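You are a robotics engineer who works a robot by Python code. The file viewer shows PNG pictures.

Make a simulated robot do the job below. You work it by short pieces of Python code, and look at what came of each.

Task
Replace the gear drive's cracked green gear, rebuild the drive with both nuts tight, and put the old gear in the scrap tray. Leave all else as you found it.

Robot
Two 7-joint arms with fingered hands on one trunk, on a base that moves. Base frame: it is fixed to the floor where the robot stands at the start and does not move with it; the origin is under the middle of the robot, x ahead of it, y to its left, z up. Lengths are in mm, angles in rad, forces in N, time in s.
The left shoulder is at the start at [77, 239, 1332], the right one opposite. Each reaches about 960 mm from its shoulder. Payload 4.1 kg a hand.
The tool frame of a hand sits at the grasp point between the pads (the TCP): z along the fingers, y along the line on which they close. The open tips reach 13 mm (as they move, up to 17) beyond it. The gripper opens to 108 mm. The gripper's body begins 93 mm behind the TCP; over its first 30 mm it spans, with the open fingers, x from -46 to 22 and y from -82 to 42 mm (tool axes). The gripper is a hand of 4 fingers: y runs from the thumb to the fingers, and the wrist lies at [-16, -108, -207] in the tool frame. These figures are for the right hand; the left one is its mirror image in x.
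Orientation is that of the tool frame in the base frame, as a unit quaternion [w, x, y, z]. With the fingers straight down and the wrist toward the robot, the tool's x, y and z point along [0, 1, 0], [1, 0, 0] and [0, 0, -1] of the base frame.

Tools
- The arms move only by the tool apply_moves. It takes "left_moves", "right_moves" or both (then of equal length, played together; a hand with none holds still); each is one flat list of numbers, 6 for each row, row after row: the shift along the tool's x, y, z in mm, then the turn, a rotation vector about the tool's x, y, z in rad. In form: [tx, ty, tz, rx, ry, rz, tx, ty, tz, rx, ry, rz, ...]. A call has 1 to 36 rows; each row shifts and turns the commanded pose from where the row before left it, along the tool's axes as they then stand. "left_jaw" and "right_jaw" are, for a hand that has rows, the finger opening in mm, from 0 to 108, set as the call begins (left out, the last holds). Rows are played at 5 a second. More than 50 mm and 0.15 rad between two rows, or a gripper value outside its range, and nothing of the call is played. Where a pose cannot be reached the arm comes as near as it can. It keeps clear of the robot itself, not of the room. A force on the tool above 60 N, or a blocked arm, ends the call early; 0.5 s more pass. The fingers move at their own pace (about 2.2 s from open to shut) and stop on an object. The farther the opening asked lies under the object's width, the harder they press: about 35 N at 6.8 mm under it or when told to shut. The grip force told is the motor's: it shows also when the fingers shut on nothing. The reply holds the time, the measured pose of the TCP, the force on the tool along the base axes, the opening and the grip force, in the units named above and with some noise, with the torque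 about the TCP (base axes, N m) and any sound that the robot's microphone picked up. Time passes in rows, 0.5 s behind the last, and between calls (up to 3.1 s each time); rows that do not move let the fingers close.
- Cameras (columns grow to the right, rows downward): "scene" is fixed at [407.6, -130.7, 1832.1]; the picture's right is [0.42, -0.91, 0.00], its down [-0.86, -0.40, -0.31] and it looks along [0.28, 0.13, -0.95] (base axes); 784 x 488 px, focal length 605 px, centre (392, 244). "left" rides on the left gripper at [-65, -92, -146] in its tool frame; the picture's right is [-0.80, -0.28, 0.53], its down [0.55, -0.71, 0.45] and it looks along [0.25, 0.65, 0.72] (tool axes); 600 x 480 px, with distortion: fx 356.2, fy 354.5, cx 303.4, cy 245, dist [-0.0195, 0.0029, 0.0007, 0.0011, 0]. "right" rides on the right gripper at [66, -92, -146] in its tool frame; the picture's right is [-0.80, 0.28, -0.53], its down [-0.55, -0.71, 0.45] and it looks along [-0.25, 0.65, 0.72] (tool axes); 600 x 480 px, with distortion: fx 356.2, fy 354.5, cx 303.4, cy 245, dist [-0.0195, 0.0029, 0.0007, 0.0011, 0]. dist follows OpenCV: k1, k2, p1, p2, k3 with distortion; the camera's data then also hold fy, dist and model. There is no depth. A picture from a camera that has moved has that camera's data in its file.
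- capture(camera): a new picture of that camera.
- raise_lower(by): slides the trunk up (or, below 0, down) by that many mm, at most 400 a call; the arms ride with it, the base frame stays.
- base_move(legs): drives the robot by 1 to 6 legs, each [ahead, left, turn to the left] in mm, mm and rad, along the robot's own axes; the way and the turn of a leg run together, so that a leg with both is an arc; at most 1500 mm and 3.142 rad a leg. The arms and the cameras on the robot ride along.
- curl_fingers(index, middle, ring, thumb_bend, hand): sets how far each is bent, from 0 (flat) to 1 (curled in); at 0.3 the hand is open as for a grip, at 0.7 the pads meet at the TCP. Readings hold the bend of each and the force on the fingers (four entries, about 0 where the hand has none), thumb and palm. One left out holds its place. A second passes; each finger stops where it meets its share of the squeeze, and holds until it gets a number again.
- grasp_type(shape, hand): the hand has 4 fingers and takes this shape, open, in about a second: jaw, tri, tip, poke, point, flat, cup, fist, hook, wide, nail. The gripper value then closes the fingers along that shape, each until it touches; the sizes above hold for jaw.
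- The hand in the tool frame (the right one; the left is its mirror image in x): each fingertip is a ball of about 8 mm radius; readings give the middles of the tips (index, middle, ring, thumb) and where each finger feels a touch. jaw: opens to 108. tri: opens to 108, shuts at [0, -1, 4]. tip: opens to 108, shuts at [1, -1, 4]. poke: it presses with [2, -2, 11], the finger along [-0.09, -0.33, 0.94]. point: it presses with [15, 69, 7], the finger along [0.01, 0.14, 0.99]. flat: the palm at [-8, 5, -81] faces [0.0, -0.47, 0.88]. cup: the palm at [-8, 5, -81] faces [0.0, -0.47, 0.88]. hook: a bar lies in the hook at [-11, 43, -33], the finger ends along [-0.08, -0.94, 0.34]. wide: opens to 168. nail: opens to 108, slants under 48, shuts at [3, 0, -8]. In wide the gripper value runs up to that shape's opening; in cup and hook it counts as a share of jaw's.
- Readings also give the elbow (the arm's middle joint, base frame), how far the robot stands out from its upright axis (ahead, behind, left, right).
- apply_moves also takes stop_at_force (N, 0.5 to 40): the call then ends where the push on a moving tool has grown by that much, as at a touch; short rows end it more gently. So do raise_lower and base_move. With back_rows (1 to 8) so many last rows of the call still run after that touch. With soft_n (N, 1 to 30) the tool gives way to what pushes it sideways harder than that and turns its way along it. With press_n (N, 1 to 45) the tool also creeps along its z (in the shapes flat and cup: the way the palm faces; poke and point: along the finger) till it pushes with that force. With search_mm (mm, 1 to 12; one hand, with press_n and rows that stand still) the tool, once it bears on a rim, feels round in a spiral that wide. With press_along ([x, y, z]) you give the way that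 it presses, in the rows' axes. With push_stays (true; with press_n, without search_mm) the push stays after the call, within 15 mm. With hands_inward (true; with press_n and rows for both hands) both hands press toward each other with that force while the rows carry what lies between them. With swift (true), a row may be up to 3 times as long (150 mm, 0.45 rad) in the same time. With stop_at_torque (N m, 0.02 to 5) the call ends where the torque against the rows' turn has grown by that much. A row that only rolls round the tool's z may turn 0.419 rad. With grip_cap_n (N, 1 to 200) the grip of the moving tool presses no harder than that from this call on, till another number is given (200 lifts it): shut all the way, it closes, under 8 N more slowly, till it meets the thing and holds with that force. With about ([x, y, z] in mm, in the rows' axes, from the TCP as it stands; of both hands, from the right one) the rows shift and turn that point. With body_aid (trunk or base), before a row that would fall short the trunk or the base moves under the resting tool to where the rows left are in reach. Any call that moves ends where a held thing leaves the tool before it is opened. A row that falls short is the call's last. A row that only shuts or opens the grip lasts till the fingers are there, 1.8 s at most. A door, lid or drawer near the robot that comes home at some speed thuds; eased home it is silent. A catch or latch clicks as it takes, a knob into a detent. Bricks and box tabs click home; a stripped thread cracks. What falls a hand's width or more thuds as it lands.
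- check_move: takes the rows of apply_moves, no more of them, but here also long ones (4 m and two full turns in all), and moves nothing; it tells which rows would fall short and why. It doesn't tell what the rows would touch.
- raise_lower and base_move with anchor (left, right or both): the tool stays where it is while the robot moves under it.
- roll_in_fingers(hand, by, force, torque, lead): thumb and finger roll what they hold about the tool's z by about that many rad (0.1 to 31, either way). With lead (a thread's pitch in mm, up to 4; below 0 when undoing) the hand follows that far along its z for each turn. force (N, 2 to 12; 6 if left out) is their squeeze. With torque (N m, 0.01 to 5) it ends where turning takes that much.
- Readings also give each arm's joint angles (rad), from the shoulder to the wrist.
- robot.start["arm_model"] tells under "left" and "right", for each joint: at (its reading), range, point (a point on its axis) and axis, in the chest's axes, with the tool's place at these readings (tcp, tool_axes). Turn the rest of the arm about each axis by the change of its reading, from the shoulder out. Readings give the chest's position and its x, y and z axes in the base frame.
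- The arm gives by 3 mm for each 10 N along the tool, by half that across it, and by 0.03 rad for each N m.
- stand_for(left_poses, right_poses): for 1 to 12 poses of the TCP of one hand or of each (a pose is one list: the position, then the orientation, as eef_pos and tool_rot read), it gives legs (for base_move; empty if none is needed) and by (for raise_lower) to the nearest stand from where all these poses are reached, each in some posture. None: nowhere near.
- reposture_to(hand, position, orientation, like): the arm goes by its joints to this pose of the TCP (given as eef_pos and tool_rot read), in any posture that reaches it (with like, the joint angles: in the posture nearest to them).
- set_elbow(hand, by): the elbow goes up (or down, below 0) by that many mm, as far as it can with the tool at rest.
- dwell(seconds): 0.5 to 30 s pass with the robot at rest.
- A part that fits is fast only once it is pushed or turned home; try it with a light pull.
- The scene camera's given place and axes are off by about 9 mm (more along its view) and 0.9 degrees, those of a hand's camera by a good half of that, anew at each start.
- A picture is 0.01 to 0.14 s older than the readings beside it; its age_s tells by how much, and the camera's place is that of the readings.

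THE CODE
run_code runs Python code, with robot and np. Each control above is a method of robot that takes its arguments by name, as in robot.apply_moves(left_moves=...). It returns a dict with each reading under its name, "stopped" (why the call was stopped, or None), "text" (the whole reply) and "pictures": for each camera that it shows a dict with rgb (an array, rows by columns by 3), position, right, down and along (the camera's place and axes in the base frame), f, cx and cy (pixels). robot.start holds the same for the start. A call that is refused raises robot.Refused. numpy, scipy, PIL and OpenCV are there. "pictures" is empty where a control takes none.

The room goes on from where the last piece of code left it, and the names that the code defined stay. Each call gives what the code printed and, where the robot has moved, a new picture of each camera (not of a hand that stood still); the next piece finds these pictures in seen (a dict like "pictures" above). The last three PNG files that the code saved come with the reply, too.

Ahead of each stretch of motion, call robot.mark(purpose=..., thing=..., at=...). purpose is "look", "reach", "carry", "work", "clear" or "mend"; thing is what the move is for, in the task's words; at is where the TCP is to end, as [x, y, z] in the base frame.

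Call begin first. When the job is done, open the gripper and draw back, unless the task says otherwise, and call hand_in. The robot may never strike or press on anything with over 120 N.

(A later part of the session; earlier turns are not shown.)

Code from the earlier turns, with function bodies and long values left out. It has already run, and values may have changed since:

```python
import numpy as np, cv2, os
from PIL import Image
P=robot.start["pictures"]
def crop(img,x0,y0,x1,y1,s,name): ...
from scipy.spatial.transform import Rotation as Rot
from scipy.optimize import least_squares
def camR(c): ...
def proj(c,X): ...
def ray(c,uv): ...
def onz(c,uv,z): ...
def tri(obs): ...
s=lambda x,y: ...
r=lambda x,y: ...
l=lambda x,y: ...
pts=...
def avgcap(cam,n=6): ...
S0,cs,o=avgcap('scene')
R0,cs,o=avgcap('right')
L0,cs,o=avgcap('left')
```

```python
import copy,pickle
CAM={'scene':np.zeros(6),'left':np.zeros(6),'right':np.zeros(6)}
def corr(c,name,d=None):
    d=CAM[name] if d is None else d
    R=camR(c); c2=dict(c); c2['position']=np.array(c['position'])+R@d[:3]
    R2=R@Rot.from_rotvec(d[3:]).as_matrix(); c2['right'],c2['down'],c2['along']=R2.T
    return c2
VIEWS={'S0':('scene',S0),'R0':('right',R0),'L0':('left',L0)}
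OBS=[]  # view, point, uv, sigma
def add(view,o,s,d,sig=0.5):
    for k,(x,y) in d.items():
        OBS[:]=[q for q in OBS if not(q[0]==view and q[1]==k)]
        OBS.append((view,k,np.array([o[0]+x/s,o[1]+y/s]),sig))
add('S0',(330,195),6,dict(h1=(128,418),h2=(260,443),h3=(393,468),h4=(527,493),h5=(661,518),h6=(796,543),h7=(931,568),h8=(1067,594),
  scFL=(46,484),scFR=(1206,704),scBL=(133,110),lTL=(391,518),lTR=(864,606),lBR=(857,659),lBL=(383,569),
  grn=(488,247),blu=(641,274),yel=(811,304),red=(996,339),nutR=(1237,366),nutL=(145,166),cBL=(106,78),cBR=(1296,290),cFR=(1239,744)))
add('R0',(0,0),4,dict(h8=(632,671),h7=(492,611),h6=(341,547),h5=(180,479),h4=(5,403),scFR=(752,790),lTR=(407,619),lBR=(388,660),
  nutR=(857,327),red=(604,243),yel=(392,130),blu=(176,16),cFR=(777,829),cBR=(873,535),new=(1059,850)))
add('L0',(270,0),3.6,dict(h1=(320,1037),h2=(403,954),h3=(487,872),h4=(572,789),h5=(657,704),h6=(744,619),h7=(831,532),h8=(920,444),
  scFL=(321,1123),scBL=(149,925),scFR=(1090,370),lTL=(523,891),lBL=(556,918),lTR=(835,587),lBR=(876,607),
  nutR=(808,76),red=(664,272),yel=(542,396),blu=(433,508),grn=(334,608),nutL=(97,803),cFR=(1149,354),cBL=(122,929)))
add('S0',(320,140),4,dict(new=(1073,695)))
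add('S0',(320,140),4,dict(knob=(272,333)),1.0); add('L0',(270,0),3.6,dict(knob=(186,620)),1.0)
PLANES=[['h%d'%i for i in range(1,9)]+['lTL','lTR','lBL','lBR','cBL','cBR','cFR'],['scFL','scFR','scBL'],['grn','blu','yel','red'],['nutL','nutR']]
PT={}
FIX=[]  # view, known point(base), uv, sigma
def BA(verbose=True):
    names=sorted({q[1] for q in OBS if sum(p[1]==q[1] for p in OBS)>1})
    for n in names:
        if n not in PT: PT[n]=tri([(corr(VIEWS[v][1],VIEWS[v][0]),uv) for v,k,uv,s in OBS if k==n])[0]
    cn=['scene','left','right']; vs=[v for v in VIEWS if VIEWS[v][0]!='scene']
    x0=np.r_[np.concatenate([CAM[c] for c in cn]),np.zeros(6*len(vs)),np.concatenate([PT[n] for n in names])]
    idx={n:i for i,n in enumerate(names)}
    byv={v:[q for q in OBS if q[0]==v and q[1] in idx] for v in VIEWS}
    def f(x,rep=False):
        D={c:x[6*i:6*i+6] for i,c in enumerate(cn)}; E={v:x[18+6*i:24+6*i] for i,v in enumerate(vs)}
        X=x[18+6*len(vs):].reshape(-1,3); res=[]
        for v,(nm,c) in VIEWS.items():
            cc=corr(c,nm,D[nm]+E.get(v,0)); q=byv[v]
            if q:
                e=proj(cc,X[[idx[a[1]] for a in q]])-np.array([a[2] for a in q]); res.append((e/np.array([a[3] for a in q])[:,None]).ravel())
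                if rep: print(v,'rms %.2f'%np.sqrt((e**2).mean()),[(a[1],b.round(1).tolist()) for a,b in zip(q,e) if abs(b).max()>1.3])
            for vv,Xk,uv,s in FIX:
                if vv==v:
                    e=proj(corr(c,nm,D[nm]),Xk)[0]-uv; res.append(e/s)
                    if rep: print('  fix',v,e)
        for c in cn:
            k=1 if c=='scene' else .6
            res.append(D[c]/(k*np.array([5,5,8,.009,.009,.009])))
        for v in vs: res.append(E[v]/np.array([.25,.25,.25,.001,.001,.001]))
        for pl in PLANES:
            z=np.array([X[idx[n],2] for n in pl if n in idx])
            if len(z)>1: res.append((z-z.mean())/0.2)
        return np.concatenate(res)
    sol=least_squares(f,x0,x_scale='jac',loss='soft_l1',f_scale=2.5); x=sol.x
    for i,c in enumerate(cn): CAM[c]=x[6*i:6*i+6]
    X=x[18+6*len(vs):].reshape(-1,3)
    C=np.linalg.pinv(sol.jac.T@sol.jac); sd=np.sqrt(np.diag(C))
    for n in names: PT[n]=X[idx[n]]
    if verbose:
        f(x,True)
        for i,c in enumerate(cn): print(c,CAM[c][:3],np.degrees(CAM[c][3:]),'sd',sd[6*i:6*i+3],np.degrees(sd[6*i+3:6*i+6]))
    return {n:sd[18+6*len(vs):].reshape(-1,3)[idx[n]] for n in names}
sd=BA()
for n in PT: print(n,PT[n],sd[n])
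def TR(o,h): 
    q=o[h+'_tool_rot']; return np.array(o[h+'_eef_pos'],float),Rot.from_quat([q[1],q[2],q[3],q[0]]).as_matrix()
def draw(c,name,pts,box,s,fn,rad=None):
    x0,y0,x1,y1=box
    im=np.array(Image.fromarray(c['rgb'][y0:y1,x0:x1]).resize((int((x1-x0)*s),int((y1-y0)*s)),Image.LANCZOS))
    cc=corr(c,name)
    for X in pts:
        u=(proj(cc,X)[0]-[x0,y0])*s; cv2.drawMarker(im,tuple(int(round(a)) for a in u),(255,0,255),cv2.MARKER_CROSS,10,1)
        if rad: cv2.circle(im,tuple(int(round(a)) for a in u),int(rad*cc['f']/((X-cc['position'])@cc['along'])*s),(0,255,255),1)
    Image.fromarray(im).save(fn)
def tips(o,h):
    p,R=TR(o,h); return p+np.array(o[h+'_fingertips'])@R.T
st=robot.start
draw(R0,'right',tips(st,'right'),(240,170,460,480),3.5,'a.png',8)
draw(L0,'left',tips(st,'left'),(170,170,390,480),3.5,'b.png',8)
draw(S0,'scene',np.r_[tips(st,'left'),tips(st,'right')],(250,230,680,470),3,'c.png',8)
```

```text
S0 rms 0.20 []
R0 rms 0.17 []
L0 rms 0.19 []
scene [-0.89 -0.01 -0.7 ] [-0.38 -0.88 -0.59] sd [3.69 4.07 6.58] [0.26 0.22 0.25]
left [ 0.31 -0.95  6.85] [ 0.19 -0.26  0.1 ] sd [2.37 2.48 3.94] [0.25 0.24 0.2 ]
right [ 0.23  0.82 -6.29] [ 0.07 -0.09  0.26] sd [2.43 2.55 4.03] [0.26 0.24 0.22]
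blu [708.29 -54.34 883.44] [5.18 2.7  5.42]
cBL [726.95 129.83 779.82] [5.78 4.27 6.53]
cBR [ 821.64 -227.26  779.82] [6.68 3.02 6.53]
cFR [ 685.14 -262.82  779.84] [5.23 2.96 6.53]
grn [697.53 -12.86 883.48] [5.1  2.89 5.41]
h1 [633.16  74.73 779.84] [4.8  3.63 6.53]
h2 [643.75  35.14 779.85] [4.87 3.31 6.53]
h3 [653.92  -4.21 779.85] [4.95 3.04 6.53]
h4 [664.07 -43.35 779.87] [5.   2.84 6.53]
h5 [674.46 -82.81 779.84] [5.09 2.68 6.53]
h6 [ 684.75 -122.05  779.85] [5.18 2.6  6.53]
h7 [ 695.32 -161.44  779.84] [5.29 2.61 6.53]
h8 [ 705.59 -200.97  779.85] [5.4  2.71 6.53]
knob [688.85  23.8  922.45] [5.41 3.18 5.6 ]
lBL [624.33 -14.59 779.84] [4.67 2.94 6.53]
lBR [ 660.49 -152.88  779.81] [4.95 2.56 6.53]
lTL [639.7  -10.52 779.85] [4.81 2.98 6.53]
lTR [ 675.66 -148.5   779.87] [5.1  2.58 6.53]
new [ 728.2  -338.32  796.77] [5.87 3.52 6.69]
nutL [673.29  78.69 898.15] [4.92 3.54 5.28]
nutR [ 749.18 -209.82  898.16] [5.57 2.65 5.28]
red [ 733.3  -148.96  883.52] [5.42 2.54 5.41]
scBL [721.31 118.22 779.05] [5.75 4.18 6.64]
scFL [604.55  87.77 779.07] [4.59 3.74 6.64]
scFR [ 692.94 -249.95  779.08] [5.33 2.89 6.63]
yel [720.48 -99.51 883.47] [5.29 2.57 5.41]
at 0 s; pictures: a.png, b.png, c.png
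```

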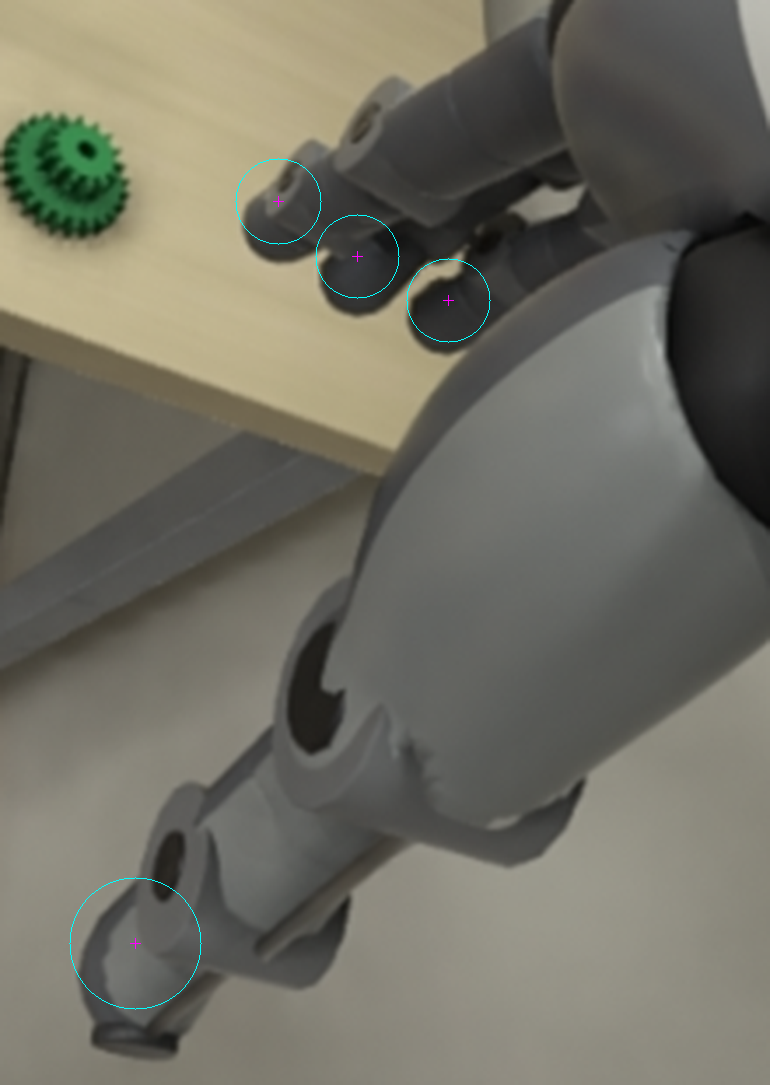

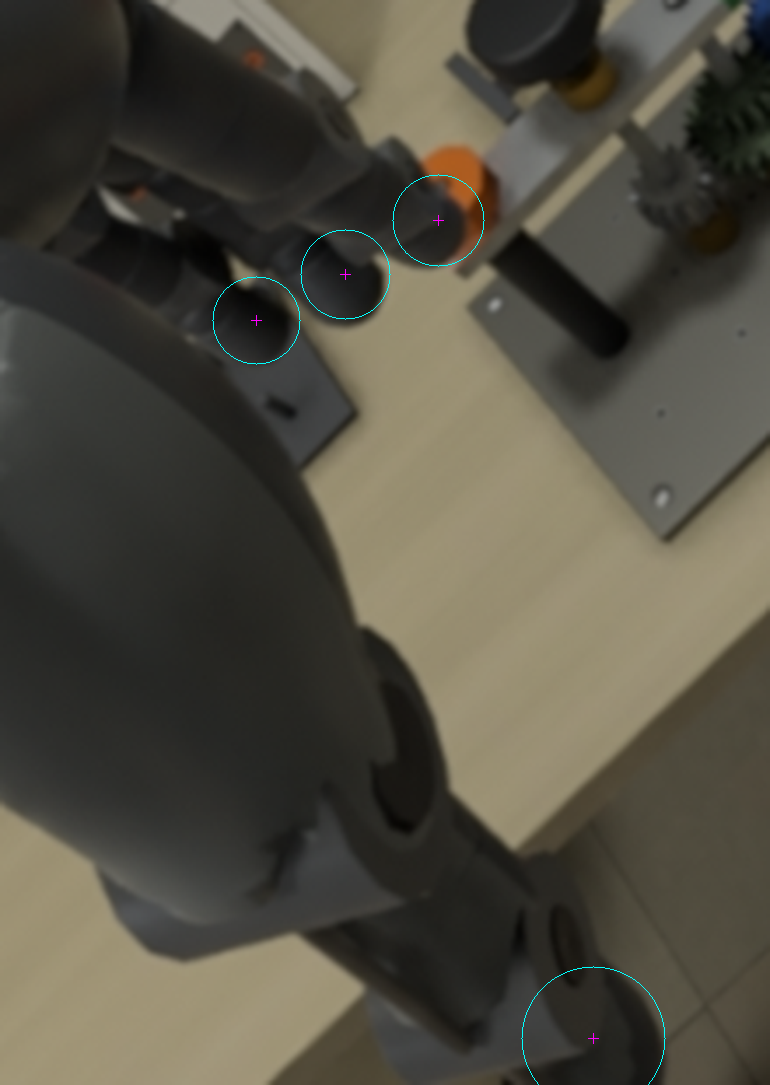

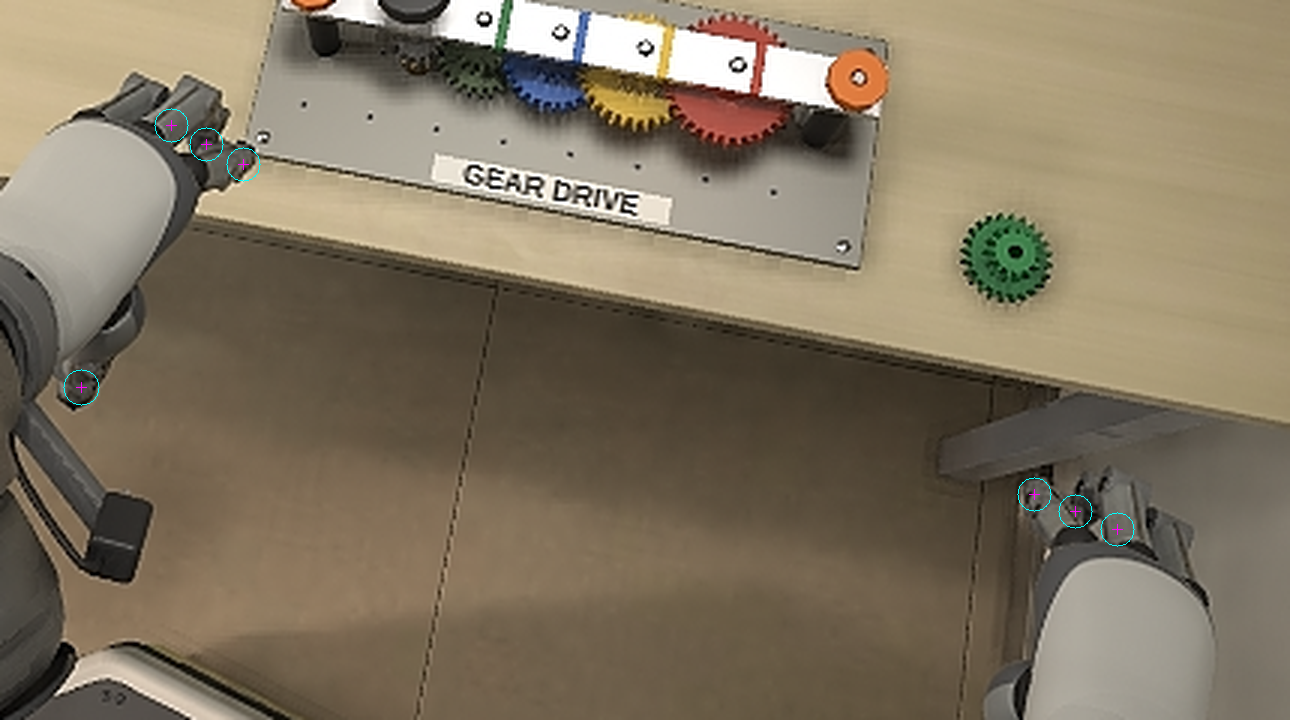

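```python
for h,v,o,d in [('right','R0',(240,170),[(279,225),(358,277),(447,314)]),('left','L0',(170,170),[(425,228),(342,283),(252,325)])]:
    T=tips(st,h)
    for i,u in enumerate(d): FIX.append((v,T[i],np.array(o)+np.array(u)/3.5,2.0))
sd=BA()
for n in ['nutL','knob','grn','blu','yel','red','nutR','new','h1','h8','cFR']: print(n,PT[n],sd[n])
AM=st['arm_model']
def fk(h,q):
    m=AM[h]; R=np.eye(3); t=np.zeros(3); pts=[]
    for i in range(7):
        a=np.array(m['axis'][i]); p=np.array(m['point'][i]); pts.append(R@p+t)
        Ri=Rot.from_rotvec(a/np.linalg.norm(a)*(q[i]-m['at'][i])).as_matrix()
        t=R@(p-Ri@p)+t; R=R@Ri
    return R@np.array(m['tcp'])+t, R@np.array(m['tool_axes']).T, np.array(pts)
def Rz(a): return Rot.from_rotvec([0,0,a]).as_matrix()
RD=np.array([[0,1,0],[1,0,0],[0,0,-1.]]).T
def Rdown(yaw): return Rz(yaw)@RD
def ik(h,p,R,base,zc,q0=None):
    m=AM[h]; rg=np.array(m['range']); B=Rz(base[2]); pc=B.T@(np.array(p)-[base[0],base[1],zc]); Rc=B.T@R
    q0=np.clip(np.array(m['at'] if q0 is None else q0),rg[:,0]+.01,rg[:,1]-.01); mid=rg.mean(1); hw=(rg[:,1]-rg[:,0])/2
    def f(q):
        a,b,_=fk(h,q); return np.r_[(a-pc),300*Rot.from_matrix(b@Rc.T).as_rotvec(),2*((q-mid)/hw)**3,0.5*(q-q0)]
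    s=least_squares(f,q0,bounds=(rg[:,0],rg[:,1])); a,b,pts=fk(h,s.x)
    return s.x,np.linalg.norm(s.fun[:6]),B@pts[3]+[base[0],base[1],zc]
Sc=corr(S0,'scene')
for k,uv,z in [('tray',(528,90),780),('rest L',(395,173),785),('rest R',(515.5,194),785),('board FL',(160,171.5),780),('board FR',(314.5,199.5),780),('board BR',(327,147),780),('board BL',(176.5,121),780),('tabFL',(89,260),775),('tabFR',(716,377),775),('tabBR',(726,91),775),('sheet R',(382,132),775),('sheet L',(170,105),775),('basefront',(292,445),250),('basefront2',(370,485),250)]:
    print(k,onz(Sc,uv,z))
Y=0.257
tg={'left':[(689,24,915),(689,24,990),(673,79,893),(650,170,785),(620,260,785)],'right':[(749,-210,893),(712,-65,880),(712,-65,980),(697,-13,815),(728,-338,790),(820,-330,790),(860,-45,795),(1085,-110,850)]}
for base in [(150,-150,Y),(220,-170,Y),(280,-160,Y)]:
  for zc in (1330,1400):
    print(base,zc)
    for h in tg:
        for p in tg[h]:
            q,e,el=ik(h,p,Rdown(Y),base,zc); print('  ',h,p,q,round(e,1),el.round())
```

```text
[5.21 1.09 4.35]
new [ 726.4  -335.86  801.93] [5.52 2.12 5.79]
h1 [631.46  72.32 784.99] [4.41 2.36 5.57]
h8 [ 703.81 -200.11  785.  ] [5.04 1.08 5.57]
cFR [ 683.74 -261.32  784.98] [4.87 1.44 5.57]
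tray [1100.69  -77.85  780.  ]
rest L [825.67  79.37 785.  ]
rest R [ 884.07 -139.8   785.  ]
board FL [637.89 482.65 780.  ]
board FR [714.63 191.89 780.  ]
board BR [820.09 221.16 780.  ]
board BL [742.75 511.54 780.  ]
tabFL [434.12 507.52 775.  ]
tabFR [ 726.53 -572.9   775.  ]
tabBR [1269.37 -428.72  775.  ]
sheet R [896.51 141.7  775.  ]
sheet L [768.93 545.11 775.  ]
basefront [269.76  97.15 250.  ]
basefront2 [ 271.85 -117.88  250.  ]
(150, -150, 0.257) 1330
   left (689, 24, 915) [ 0.5   0.3  -0.94  1.89  0.02 -1.6   1.1 ] 0.0 [ 340.  224. 1014.]
   left (689, 24, 990) [ 0.93  0.59 -1.28  2.09  0.4  -1.64  1.57] 0.0 [ 433.  316. 1157.]
   left (673, 79, 893) [ 0.38  0.36 -0.84  1.92 -0.   -1.51  0.99] 0.0 [ 294.  243. 1000.]
   left (650, 170, 785) [ 0.2   0.44 -0.72  1.73 -0.03 -1.14  0.89] 0.0 [219. 261. 987.]
   left (620, 260, 785) [ 0.11  0.55 -0.57  1.77  0.1  -1.04  0.74] 0.0 [176. 294. 999.]
   right (749, -210, 893) [ 0.25  0.56 -0.65  2.02  0.14 -1.38  0.85] 0.0 [ 442. -508. 1016.]
   right (712, -65, 880) [ 0.38  0.3  -0.85  1.86 -0.05 -1.49  1.  ] 0.0 [ 460. -395.  994.]
   right (712, -65, 980) [ 0.78  0.6  -1.14  2.1   0.32 -1.65  1.42] 0.0 [ 592. -440. 1116.]
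   right (697, -13, 815) [ 0.4   0.21 -0.97  1.62 -0.13 -1.35  1.12] 0.0 [ 453. -359.  988.]
   right (728, -338, 790) [-0.05  0.57 -0.41  1.88  0.15 -1.02  0.59] 0.0 [ 333. -549. 1000.]
   right (820, -330, 790) [ 0.16  0.54 -0.4   1.63  0.27 -0.98  0.51] 0.0 [ 412. -518. 1006.]
   right (860, -45, 795) [ 0.63  0.24 -0.86  1.17  0.11 -1.02  0.99] 0.0 [ 532. -336. 1040.]
   right (1085, -110, 850) [ 1.23  0.24 -1.94  0.37  1.56 -0.39  0.73] 42.0 [ 634. -254. 1197.]
(150, -150, 0.257) 1400
   left (689, 24, 915) [ 0.41  0.26 -0.94  1.73 -0.08 -1.42  1.09] 0.0 [ 310.  206. 1063.]
   left (689, 24, 990) [ 0.52  0.31 -0.95  1.9   0.03 -1.61  1.12] 0.0 [ 344.  228. 1088.]
   left (673, 79, 893) [ 0.32  0.33 -0.86  1.76 -0.08 -1.32  1.01] 0.0 [ 271.  228. 1056.]
   left (650, 170, 785) [ 0.2   0.39 -0.77  1.51 -0.1  -0.94  0.95] 0.0 [ 220.  245. 1050.]
   left (620, 260, 785) [ 0.11  0.49 -0.61  1.54  0.03 -0.85  0.76] 0.0 [ 181.  275. 1059.]
   right (749, -210, 893) [ 0.17  0.46 -0.61  1.84  0.04 -1.21  0.78] 0.0 [ 405. -484. 1060.]
   right (712, -65, 880) [ 0.32  0.27 -0.87  1.68 -0.12 -1.3   1.02] 0.0 [ 436. -394. 1052.]
   right (712, -65, 980) [ 0.43  0.32 -0.86  1.92 -0.   -1.57  1.02] 0.0 [ 479. -398. 1074.]
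   right (697, -13, 815) [ 0.37  0.18 -1.01  1.41 -0.19 -1.16  1.19] 0.0 [ 440. -353. 1052.]
   right (728, -338, 790) [-0.05  0.48 -0.42  1.66  0.1  -0.84  0.55] 0.0 [ 325. -522. 1055.]
   right (820, -330, 790) [ 0.17  0.46 -0.41  1.41  0.22 -0.8   0.47] 0.0 [ 408. -490. 1063.]
   right (860, -45, 795) [ 0.65  0.16 -0.93  0.88  0.07 -0.79  1.07] 0.0 [ 525. -308. 1108.]
   right (1085, -110, 850) [ 1.16  0.2  -2.23  0.36  1.55 -0.23  1.  ] 69.3 [ 620. -258. 1235.]
(220, -170, 0.257) 1330
   left (689, 24, 915) [ 0.23  0.2  -0.78  2.07 -0.19 -1.65  0.84] 0.0 [319. 157. 965.]
   left (689, 24, 990) [ 0.29  0.07 -0.67  2.18 -0.21 -1.86  0.67] 0.0 [355. 115. 969.]
   left (673, 79, 893) [ 0.15  0.32 -0.72  2.1  -0.12 -1.55  0.81] 0.0 [282. 196. 968.]
   left (650, 170, 785) [ 0.03  0.5  -0.67  1.89 -0.06 -1.13  0.85] 0.0 [217. 251. 986.]
   left (620, 260, 785) [-0.06  0.63 -0.52  1.91  0.09 -1.    0.73] 0.0 [ 175.  287. 1010.]
   right (749, -210, 893) [ 0.11  0.41 -0.64  2.15 -0.04 -1.49  0.78] 0.0 [ 448. -496.  978.]
   right (712, -65, 880) [ 0.25  0.17 -0.89  1.93 -0.23 -1.58  0.95] 0.0 [ 469. -388.  966.]
   right (712, -65, 980) [ 0.33  0.05 -0.77  2.1  -0.23 -1.85  0.78] 0.0 [ 485. -337.  975.]
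   right (697, -13, 815) [ 0.3   0.14 -1.03  1.69 -0.26 -1.44  1.15] 0.0 [ 479. -367.  970.]
   right (728, -338, 790) [-0.18  0.56 -0.5   2.02  0.01 -1.05  0.69] 0.0 [ 353. -579. 1000.]
   right (820, -330, 790) [ 0.03  0.53 -0.45  1.82  0.14 -1.04  0.61] 0.0 [ 430. -550.  996.]
   right (860, -45, 795) [ 0.54  0.23 -0.91  1.36  0.   -1.15  1.08] 0.0 [ 571. -368. 1016.]
   right (1085, -110, 850) [ 1.04  0.23 -1.04  0.53  0.68 -0.68  0.71] 0.0 [ 688. -291. 1155.]
(220, -170, 0.257) 1400
   left (689, 24, 915) [ 0.19  0.27 -0.86  1.92 -0.2  -1.45  0.96] 0.0 [ 300.  177. 1036.]
   left (689, 24, 990) [ 0.23  0.2  -0.78  2.08 -0.19 -1.66  0.83] 0.0 [ 321.  155. 1035.]
   left (673, 79, 893) [ 0.12  0.36 -0.79  1.94 -0.16 -1.34  0.91] 0.0 [ 264.  208. 1040.]
   left (650, 170, 785) [ 0.03  0.47 -0.72  1.67 -0.14 -0.93  0.91] 0.0 [ 218.  237. 1049.]
   left (620, 260, 785) [-0.05  0.56 -0.56  1.69  0.02 -0.82  0.74] 0.0 [ 182.  266. 1066.]
   right (749, -210, 893) [ 0.05  0.4  -0.68  1.98 -0.1  -1.29  0.81] 0.0 [ 424. -499. 1043.]
   right (712, -65, 880) [ 0.22  0.2  -0.94  1.77 -0.26 -1.38  1.05] 0.0 [ 460. -404. 1034.]
   right (712, -65, 980) [ 0.27  0.15 -0.86  1.99 -0.22 -1.66  0.91] 0.0 [ 474. -377. 1038.]
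   right (697, -13, 815) [ 0.29  0.13 -1.08  1.49 -0.29 -1.25  1.25] 0.0 [ 472. -368. 1038.]
   right (728, -338, 790) [-0.18  0.48 -0.5   1.8  -0.06 -0.86  0.67] 0.0 [ 343. -552. 1056.]
   right (820, -330, 790) [ 0.02  0.45 -0.46  1.6   0.08 -0.86  0.59] 0.0 [ 421. -524. 1052.]
   right (860, -45, 795) [ 0.53  0.17 -0.96  1.12 -0.05 -0.95  1.15] 0.0 [ 560. -349. 1080.]
   right (1085, -110, 850) [ 1.15  0.15 -2.19  0.36  1.54 -0.3   0.98] 19.8 [ 680. -262. 1228.]
(280, -160, 0.257) 1330
   left (689, 24, 915) [ 0.03  0.11 -0.78  2.19 -0.35 -1.66  0.69] 0.0 [313. 118. 948.]
   left (689, 24, 990) [ 0.1  -0.06 -0.69  2.3  -0.41 -1.87  0.49] 0.0 [355.  63. 953.]
   left (673, 79, 893) [-0.03  0.24 -0.7   2.23 -0.26 -1.56  0.69] 0.0 [277. 162. 953.]
   left (650, 170, 785) [-0.11  0.55 -0.7   2.02 -0.14 -1.12  0.88] 0.0 [220. 261. 992.]
   left (620, 260, 785) [-0.18  0.72 -0.57  2.02  0.01 -0.96  0.84] 0.0 [ 181.  310. 1032.]
   right (749, -210, 893) [-0.06  0.31 -0.63  2.27 -0.18 -1.52  0.66] 0.0 [ 432. -470.  960.]
   right (712, -65, 880) [ 0.07  0.1  -0.9   2.03 -0.39 -1.59  0.86] 0.0 [ 456. -372.  950.]
   right (712, -65, 980) [ 0.14 -0.08 -0.81  2.19 -0.45 -1.86  0.62] 0.0 [ 461. -301.  957.]
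   right (697, -13, 815) [ 0.14  0.09 -1.05  1.79 -0.4  -1.47  1.09] 0.0 [ 476. -362.  953.]
   right (728, -338, 790) [-0.3   0.64 -0.57  2.12 -0.1  -1.01  0.81] 0.0 [ 372. -600. 1022.]
   right (820, -330, 790) [-0.11  0.55 -0.46  1.96  0.06 -1.04  0.65] 0.0 [ 438. -561.  997.]
   right (860, -45, 795) [ 0.41  0.24 -0.92  1.54 -0.1  -1.25  1.08] 0.0 [ 590. -380.  992.]
   right (1085, -110, 850) [ 0.77  0.3  -0.72  1.02  0.3  -0.96  0.75] 0.0 [ 708. -349. 1085.]
(280, -160, 0.257) 1400
   left (689, 24, 915) [ 0.02  0.23 -0.86  2.04 -0.33 -1.47  0.88] 0.0 [ 295.  159. 1022.]
   left (689, 24, 990) [ 0.03  0.1  -0.77  2.2  -0.35 -1.67  0.68] 0.0 [ 315.  115. 1018.]
   left (673, 79, 893) [-0.04  0.35 -0.79  2.06 -0.27 -1.35  0.87] 0.0 [ 262.  199. 1032.]
   left (650, 170, 785) [-0.1   0.52 -0.74  1.79 -0.22 -0.93  0.97] 0.0 [ 224.  250. 1056.]
   left (620, 260, 785) [-0.18  0.63 -0.59  1.8  -0.06 -0.79  0.83] 0.0 [ 187.  281. 1081.]
   right (749, -210, 893) [-0.09  0.38 -0.7   2.09 -0.21 -1.3   0.79] 0.0 [ 425. -497. 1038.]
   right (712, -65, 880) [ 0.07  0.17 -0.96  1.87 -0.39 -1.41  1.01] 0.0 [ 459. -400. 1021.]
   right (712, -65, 980) [ 0.08  0.05 -0.88  2.09 -0.4  -1.67  0.79] 0.0 [ 455. -354. 1020.]
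   right (697, -13, 815) [ 0.15  0.12 -1.1   1.59 -0.42 -1.3   1.23] 0.0 [ 480. -371. 1024.]
   right (728, -338, 790) [-0.31  0.52 -0.55  1.89 -0.16 -0.83  0.76] 0.0 [ 356. -566. 1072.]
   right (820, -330, 790) [-0.12  0.47 -0.47  1.74  0.   -0.86  0.63] 0.0 [ 428. -534. 1053.]
   right (860, -45, 795) [ 0.39  0.2  -0.96  1.32 -0.16 -1.05  1.16] 0.0 [ 579. -367. 1056.]
   right (1085, -110, 850) [ 0.8   0.23 -0.82  0.74  0.31 -0.73  0.79] 0.0 [ 704. -318. 1153.]
at 0 s; pictures: none, as the robot has not moved
```

```python
Y=0.257
N=np.array([np.cos(Y),np.sin(Y),0]); T_=np.array([-np.sin(Y),np.cos(Y),0]); Z=np.array([0,0,1.])
def W(n,t,z): return n*N+t*T_+z*Z
def D(p): return np.array([np.dot(p,N),np.dot(p,T_),p[2]])
goal=W(200,-130,0); b0=st['robot x, y, heading']; th=Y-b0[2]
d=Rz(-b0[2]-th/2)@(goal-[b0[0],b0[1],0])/(np.sin(th/2)/(th/2))
print(goal,d,th)
at=goal+Rz(th)@(np.array(st['left_eef_pos'])-[b0[0],b0[1],0])
robot.mark(purpose='reach',thing='gear drive',at=[float(a) for a in at])
o=robot.base_move(legs=[[float(d[0]),float(d[1]),float(th)]])
print(o['text']); LAST=o
```

```text
[226.47 -74.89   0.  ] [ 213.11 -100.69    0.  ] 0.261
time: 2.5
left_eef_pos: [678.5, 104.4, 1021.6]
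left_tool_rot: [-0.001, 0.608, 0.794, 0.0]
left_wrist_force: [0.4, 0.8, 0.8]
left_torque: [0.01, -0.04, 0.01]
left_width: 107.8
left_grip_force: 0.0
left_shape: jaw
left_bend: [0.3, 0.3, 0.3, 0.3]
left_finger forces: [0.0, 0.0, 0.0, 0.0, 0.0, 0.0]
left_fingertips: [[-9.4, 61.0, 4.6], [10.3, 62.2, 3.5], [28.3, 62.6, 0.3], [7.9, -60.8, 1.9]]
left_joint angles: [0.349, 0.063, -0.74, 2.262, -0.22, -2.011, 0.73]
left_elbow: [379.7, 211.1, 977.0]
right_eef_pos: [805.3, -283.1, 989.4]
right_tool_rot: [-0.001, 0.609, 0.793, 0.0]
right_wrist_force: [-0.4, -0.2, -0.4]
right_torque: [0.01, -0.02, -0.03]
right_width: 107.8
right_grip_force: 0.0
right_shape: jaw
right_bend: [0.3, 0.3, 0.3, 0.3]
right_finger forces: [0.0, 0.1, 0.1, 0.0, 0.0, 0.1]
right_fingertips: [[9.3, 61.3, 3.6], [-9.8, 62.4, 4.5], [-28.5, 62.3, 0.0], [-6.9, -61.2, 2.1]]
right_joint angles: [0.049, 0.614, -0.108, 2.325, 0.417, -1.59, 0.489]
right_elbow: [459.2, -480.2, 1021.4]
trunk travel left (down, up): [-838.0, 102.0]
robot x, y, heading: [223.4, -69.7, 0.263]
stands out: [588.0, 289.0, 315.0, 537.0]
chest position: [228.7, -72.0, 1330.7]
chest axes: [[0.9657, 0.2597, -0.0022], [-0.2597, 0.9657, 0.0012], [0.0024, -0.0006, 1.0]]
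at 2 s; pictures: scene, right, left
```

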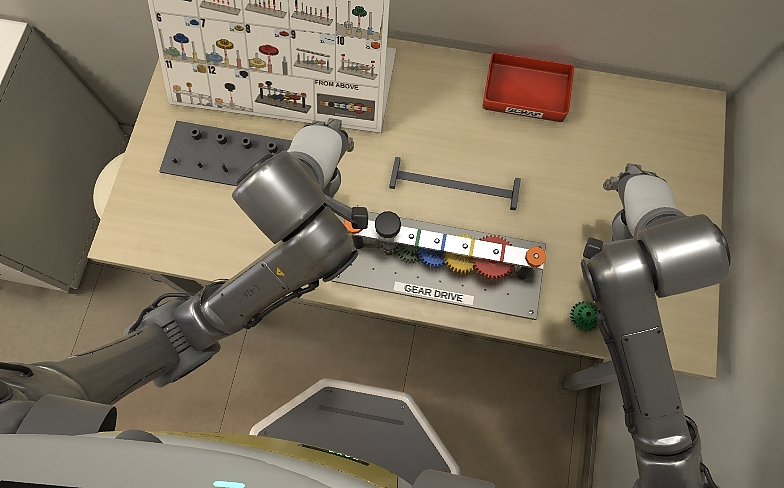

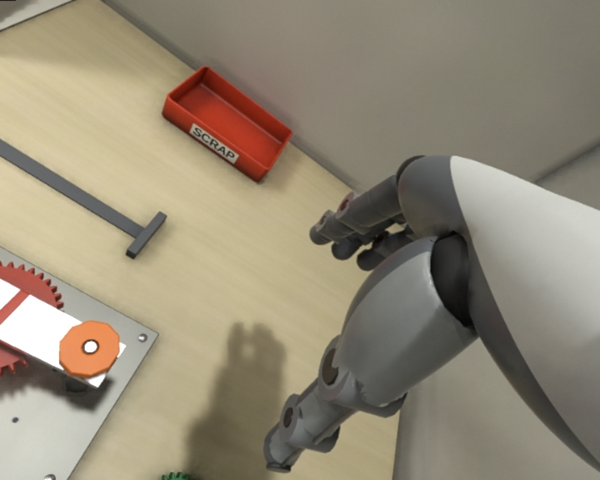

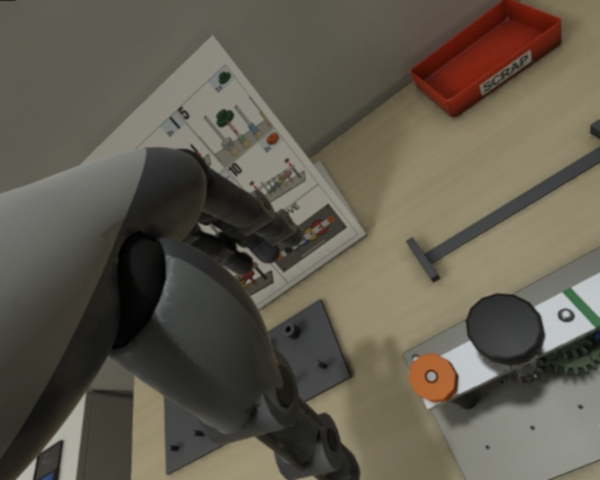

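```python
R1,_,_=avgcap('right'); L1,_,_=avgcap('left')
VIEWS['R1']=('right',R1); VIEWS['L1']=('left',L1)
crop(R1['rgb'],0,200,200,480,4,'a.png')
crop(L1['rgb'],390,220,600,480,4.5,'b.png')
crop(R1['rgb'],150,55,310,195,6,'c.png')
```

```text
at 2 s; pictures: a.png, b.png, c.png
```

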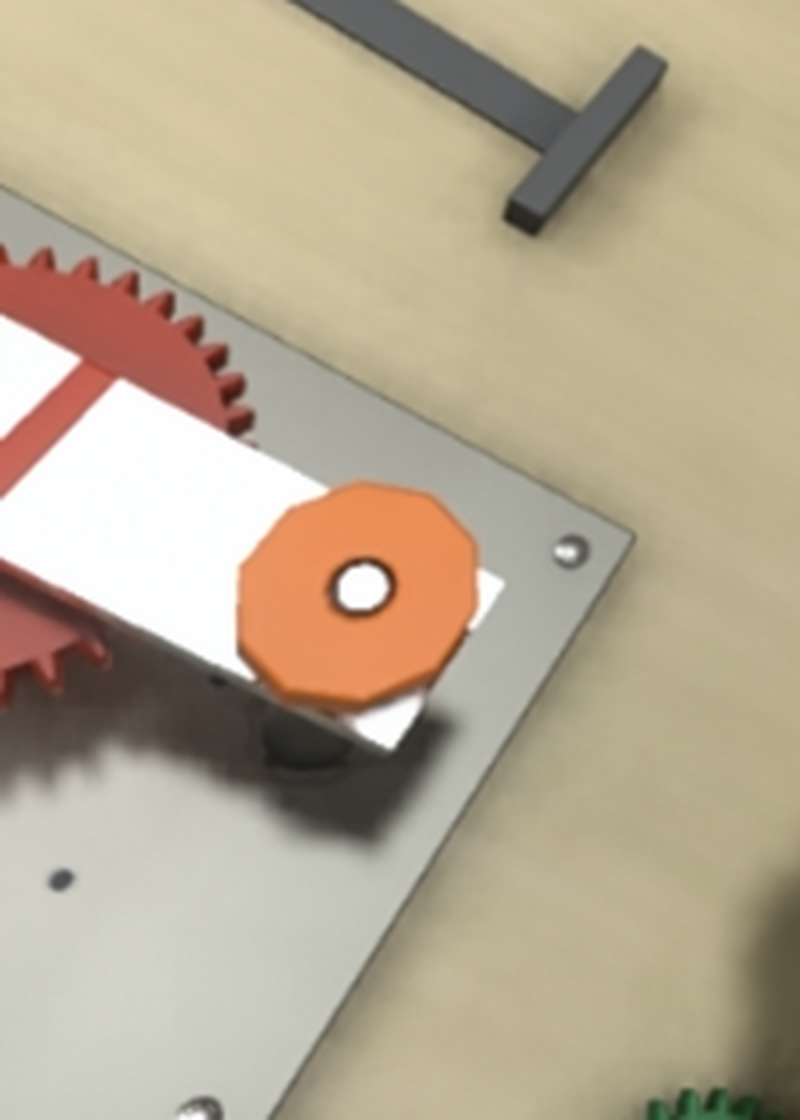

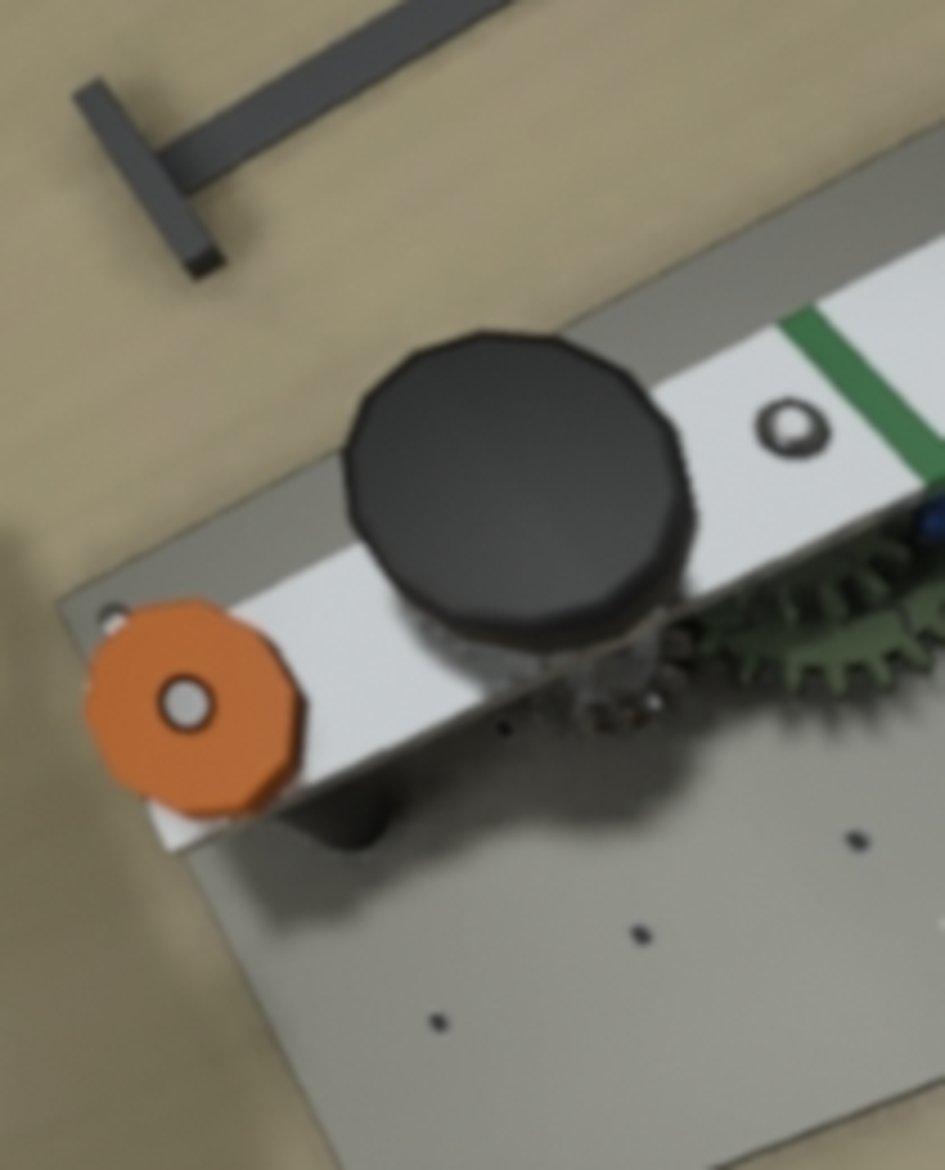

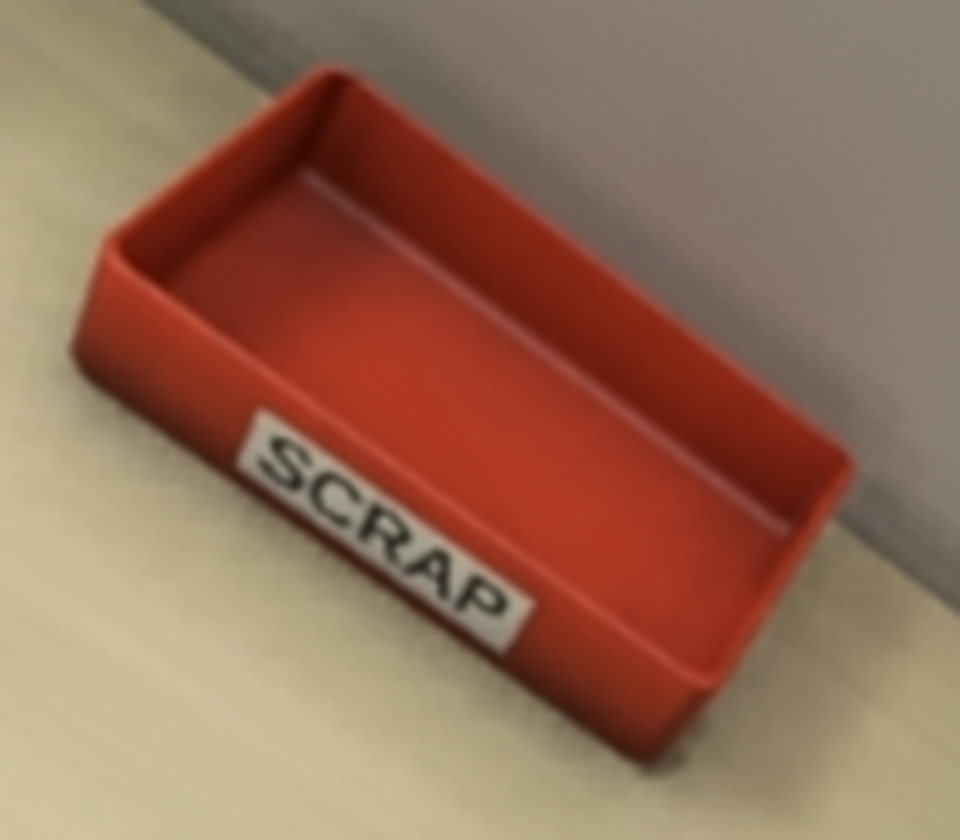

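```python
crop(L1['rgb'],400,0,600,150,5,'a.png')
crop(S0['rgb'],380,45,590,220,5,'b.png')
crop(L1['rgb'],150,280,370,480,5,'c.png')
```

```text
at 2 s; pictures: a.png, b.png, c.png
```

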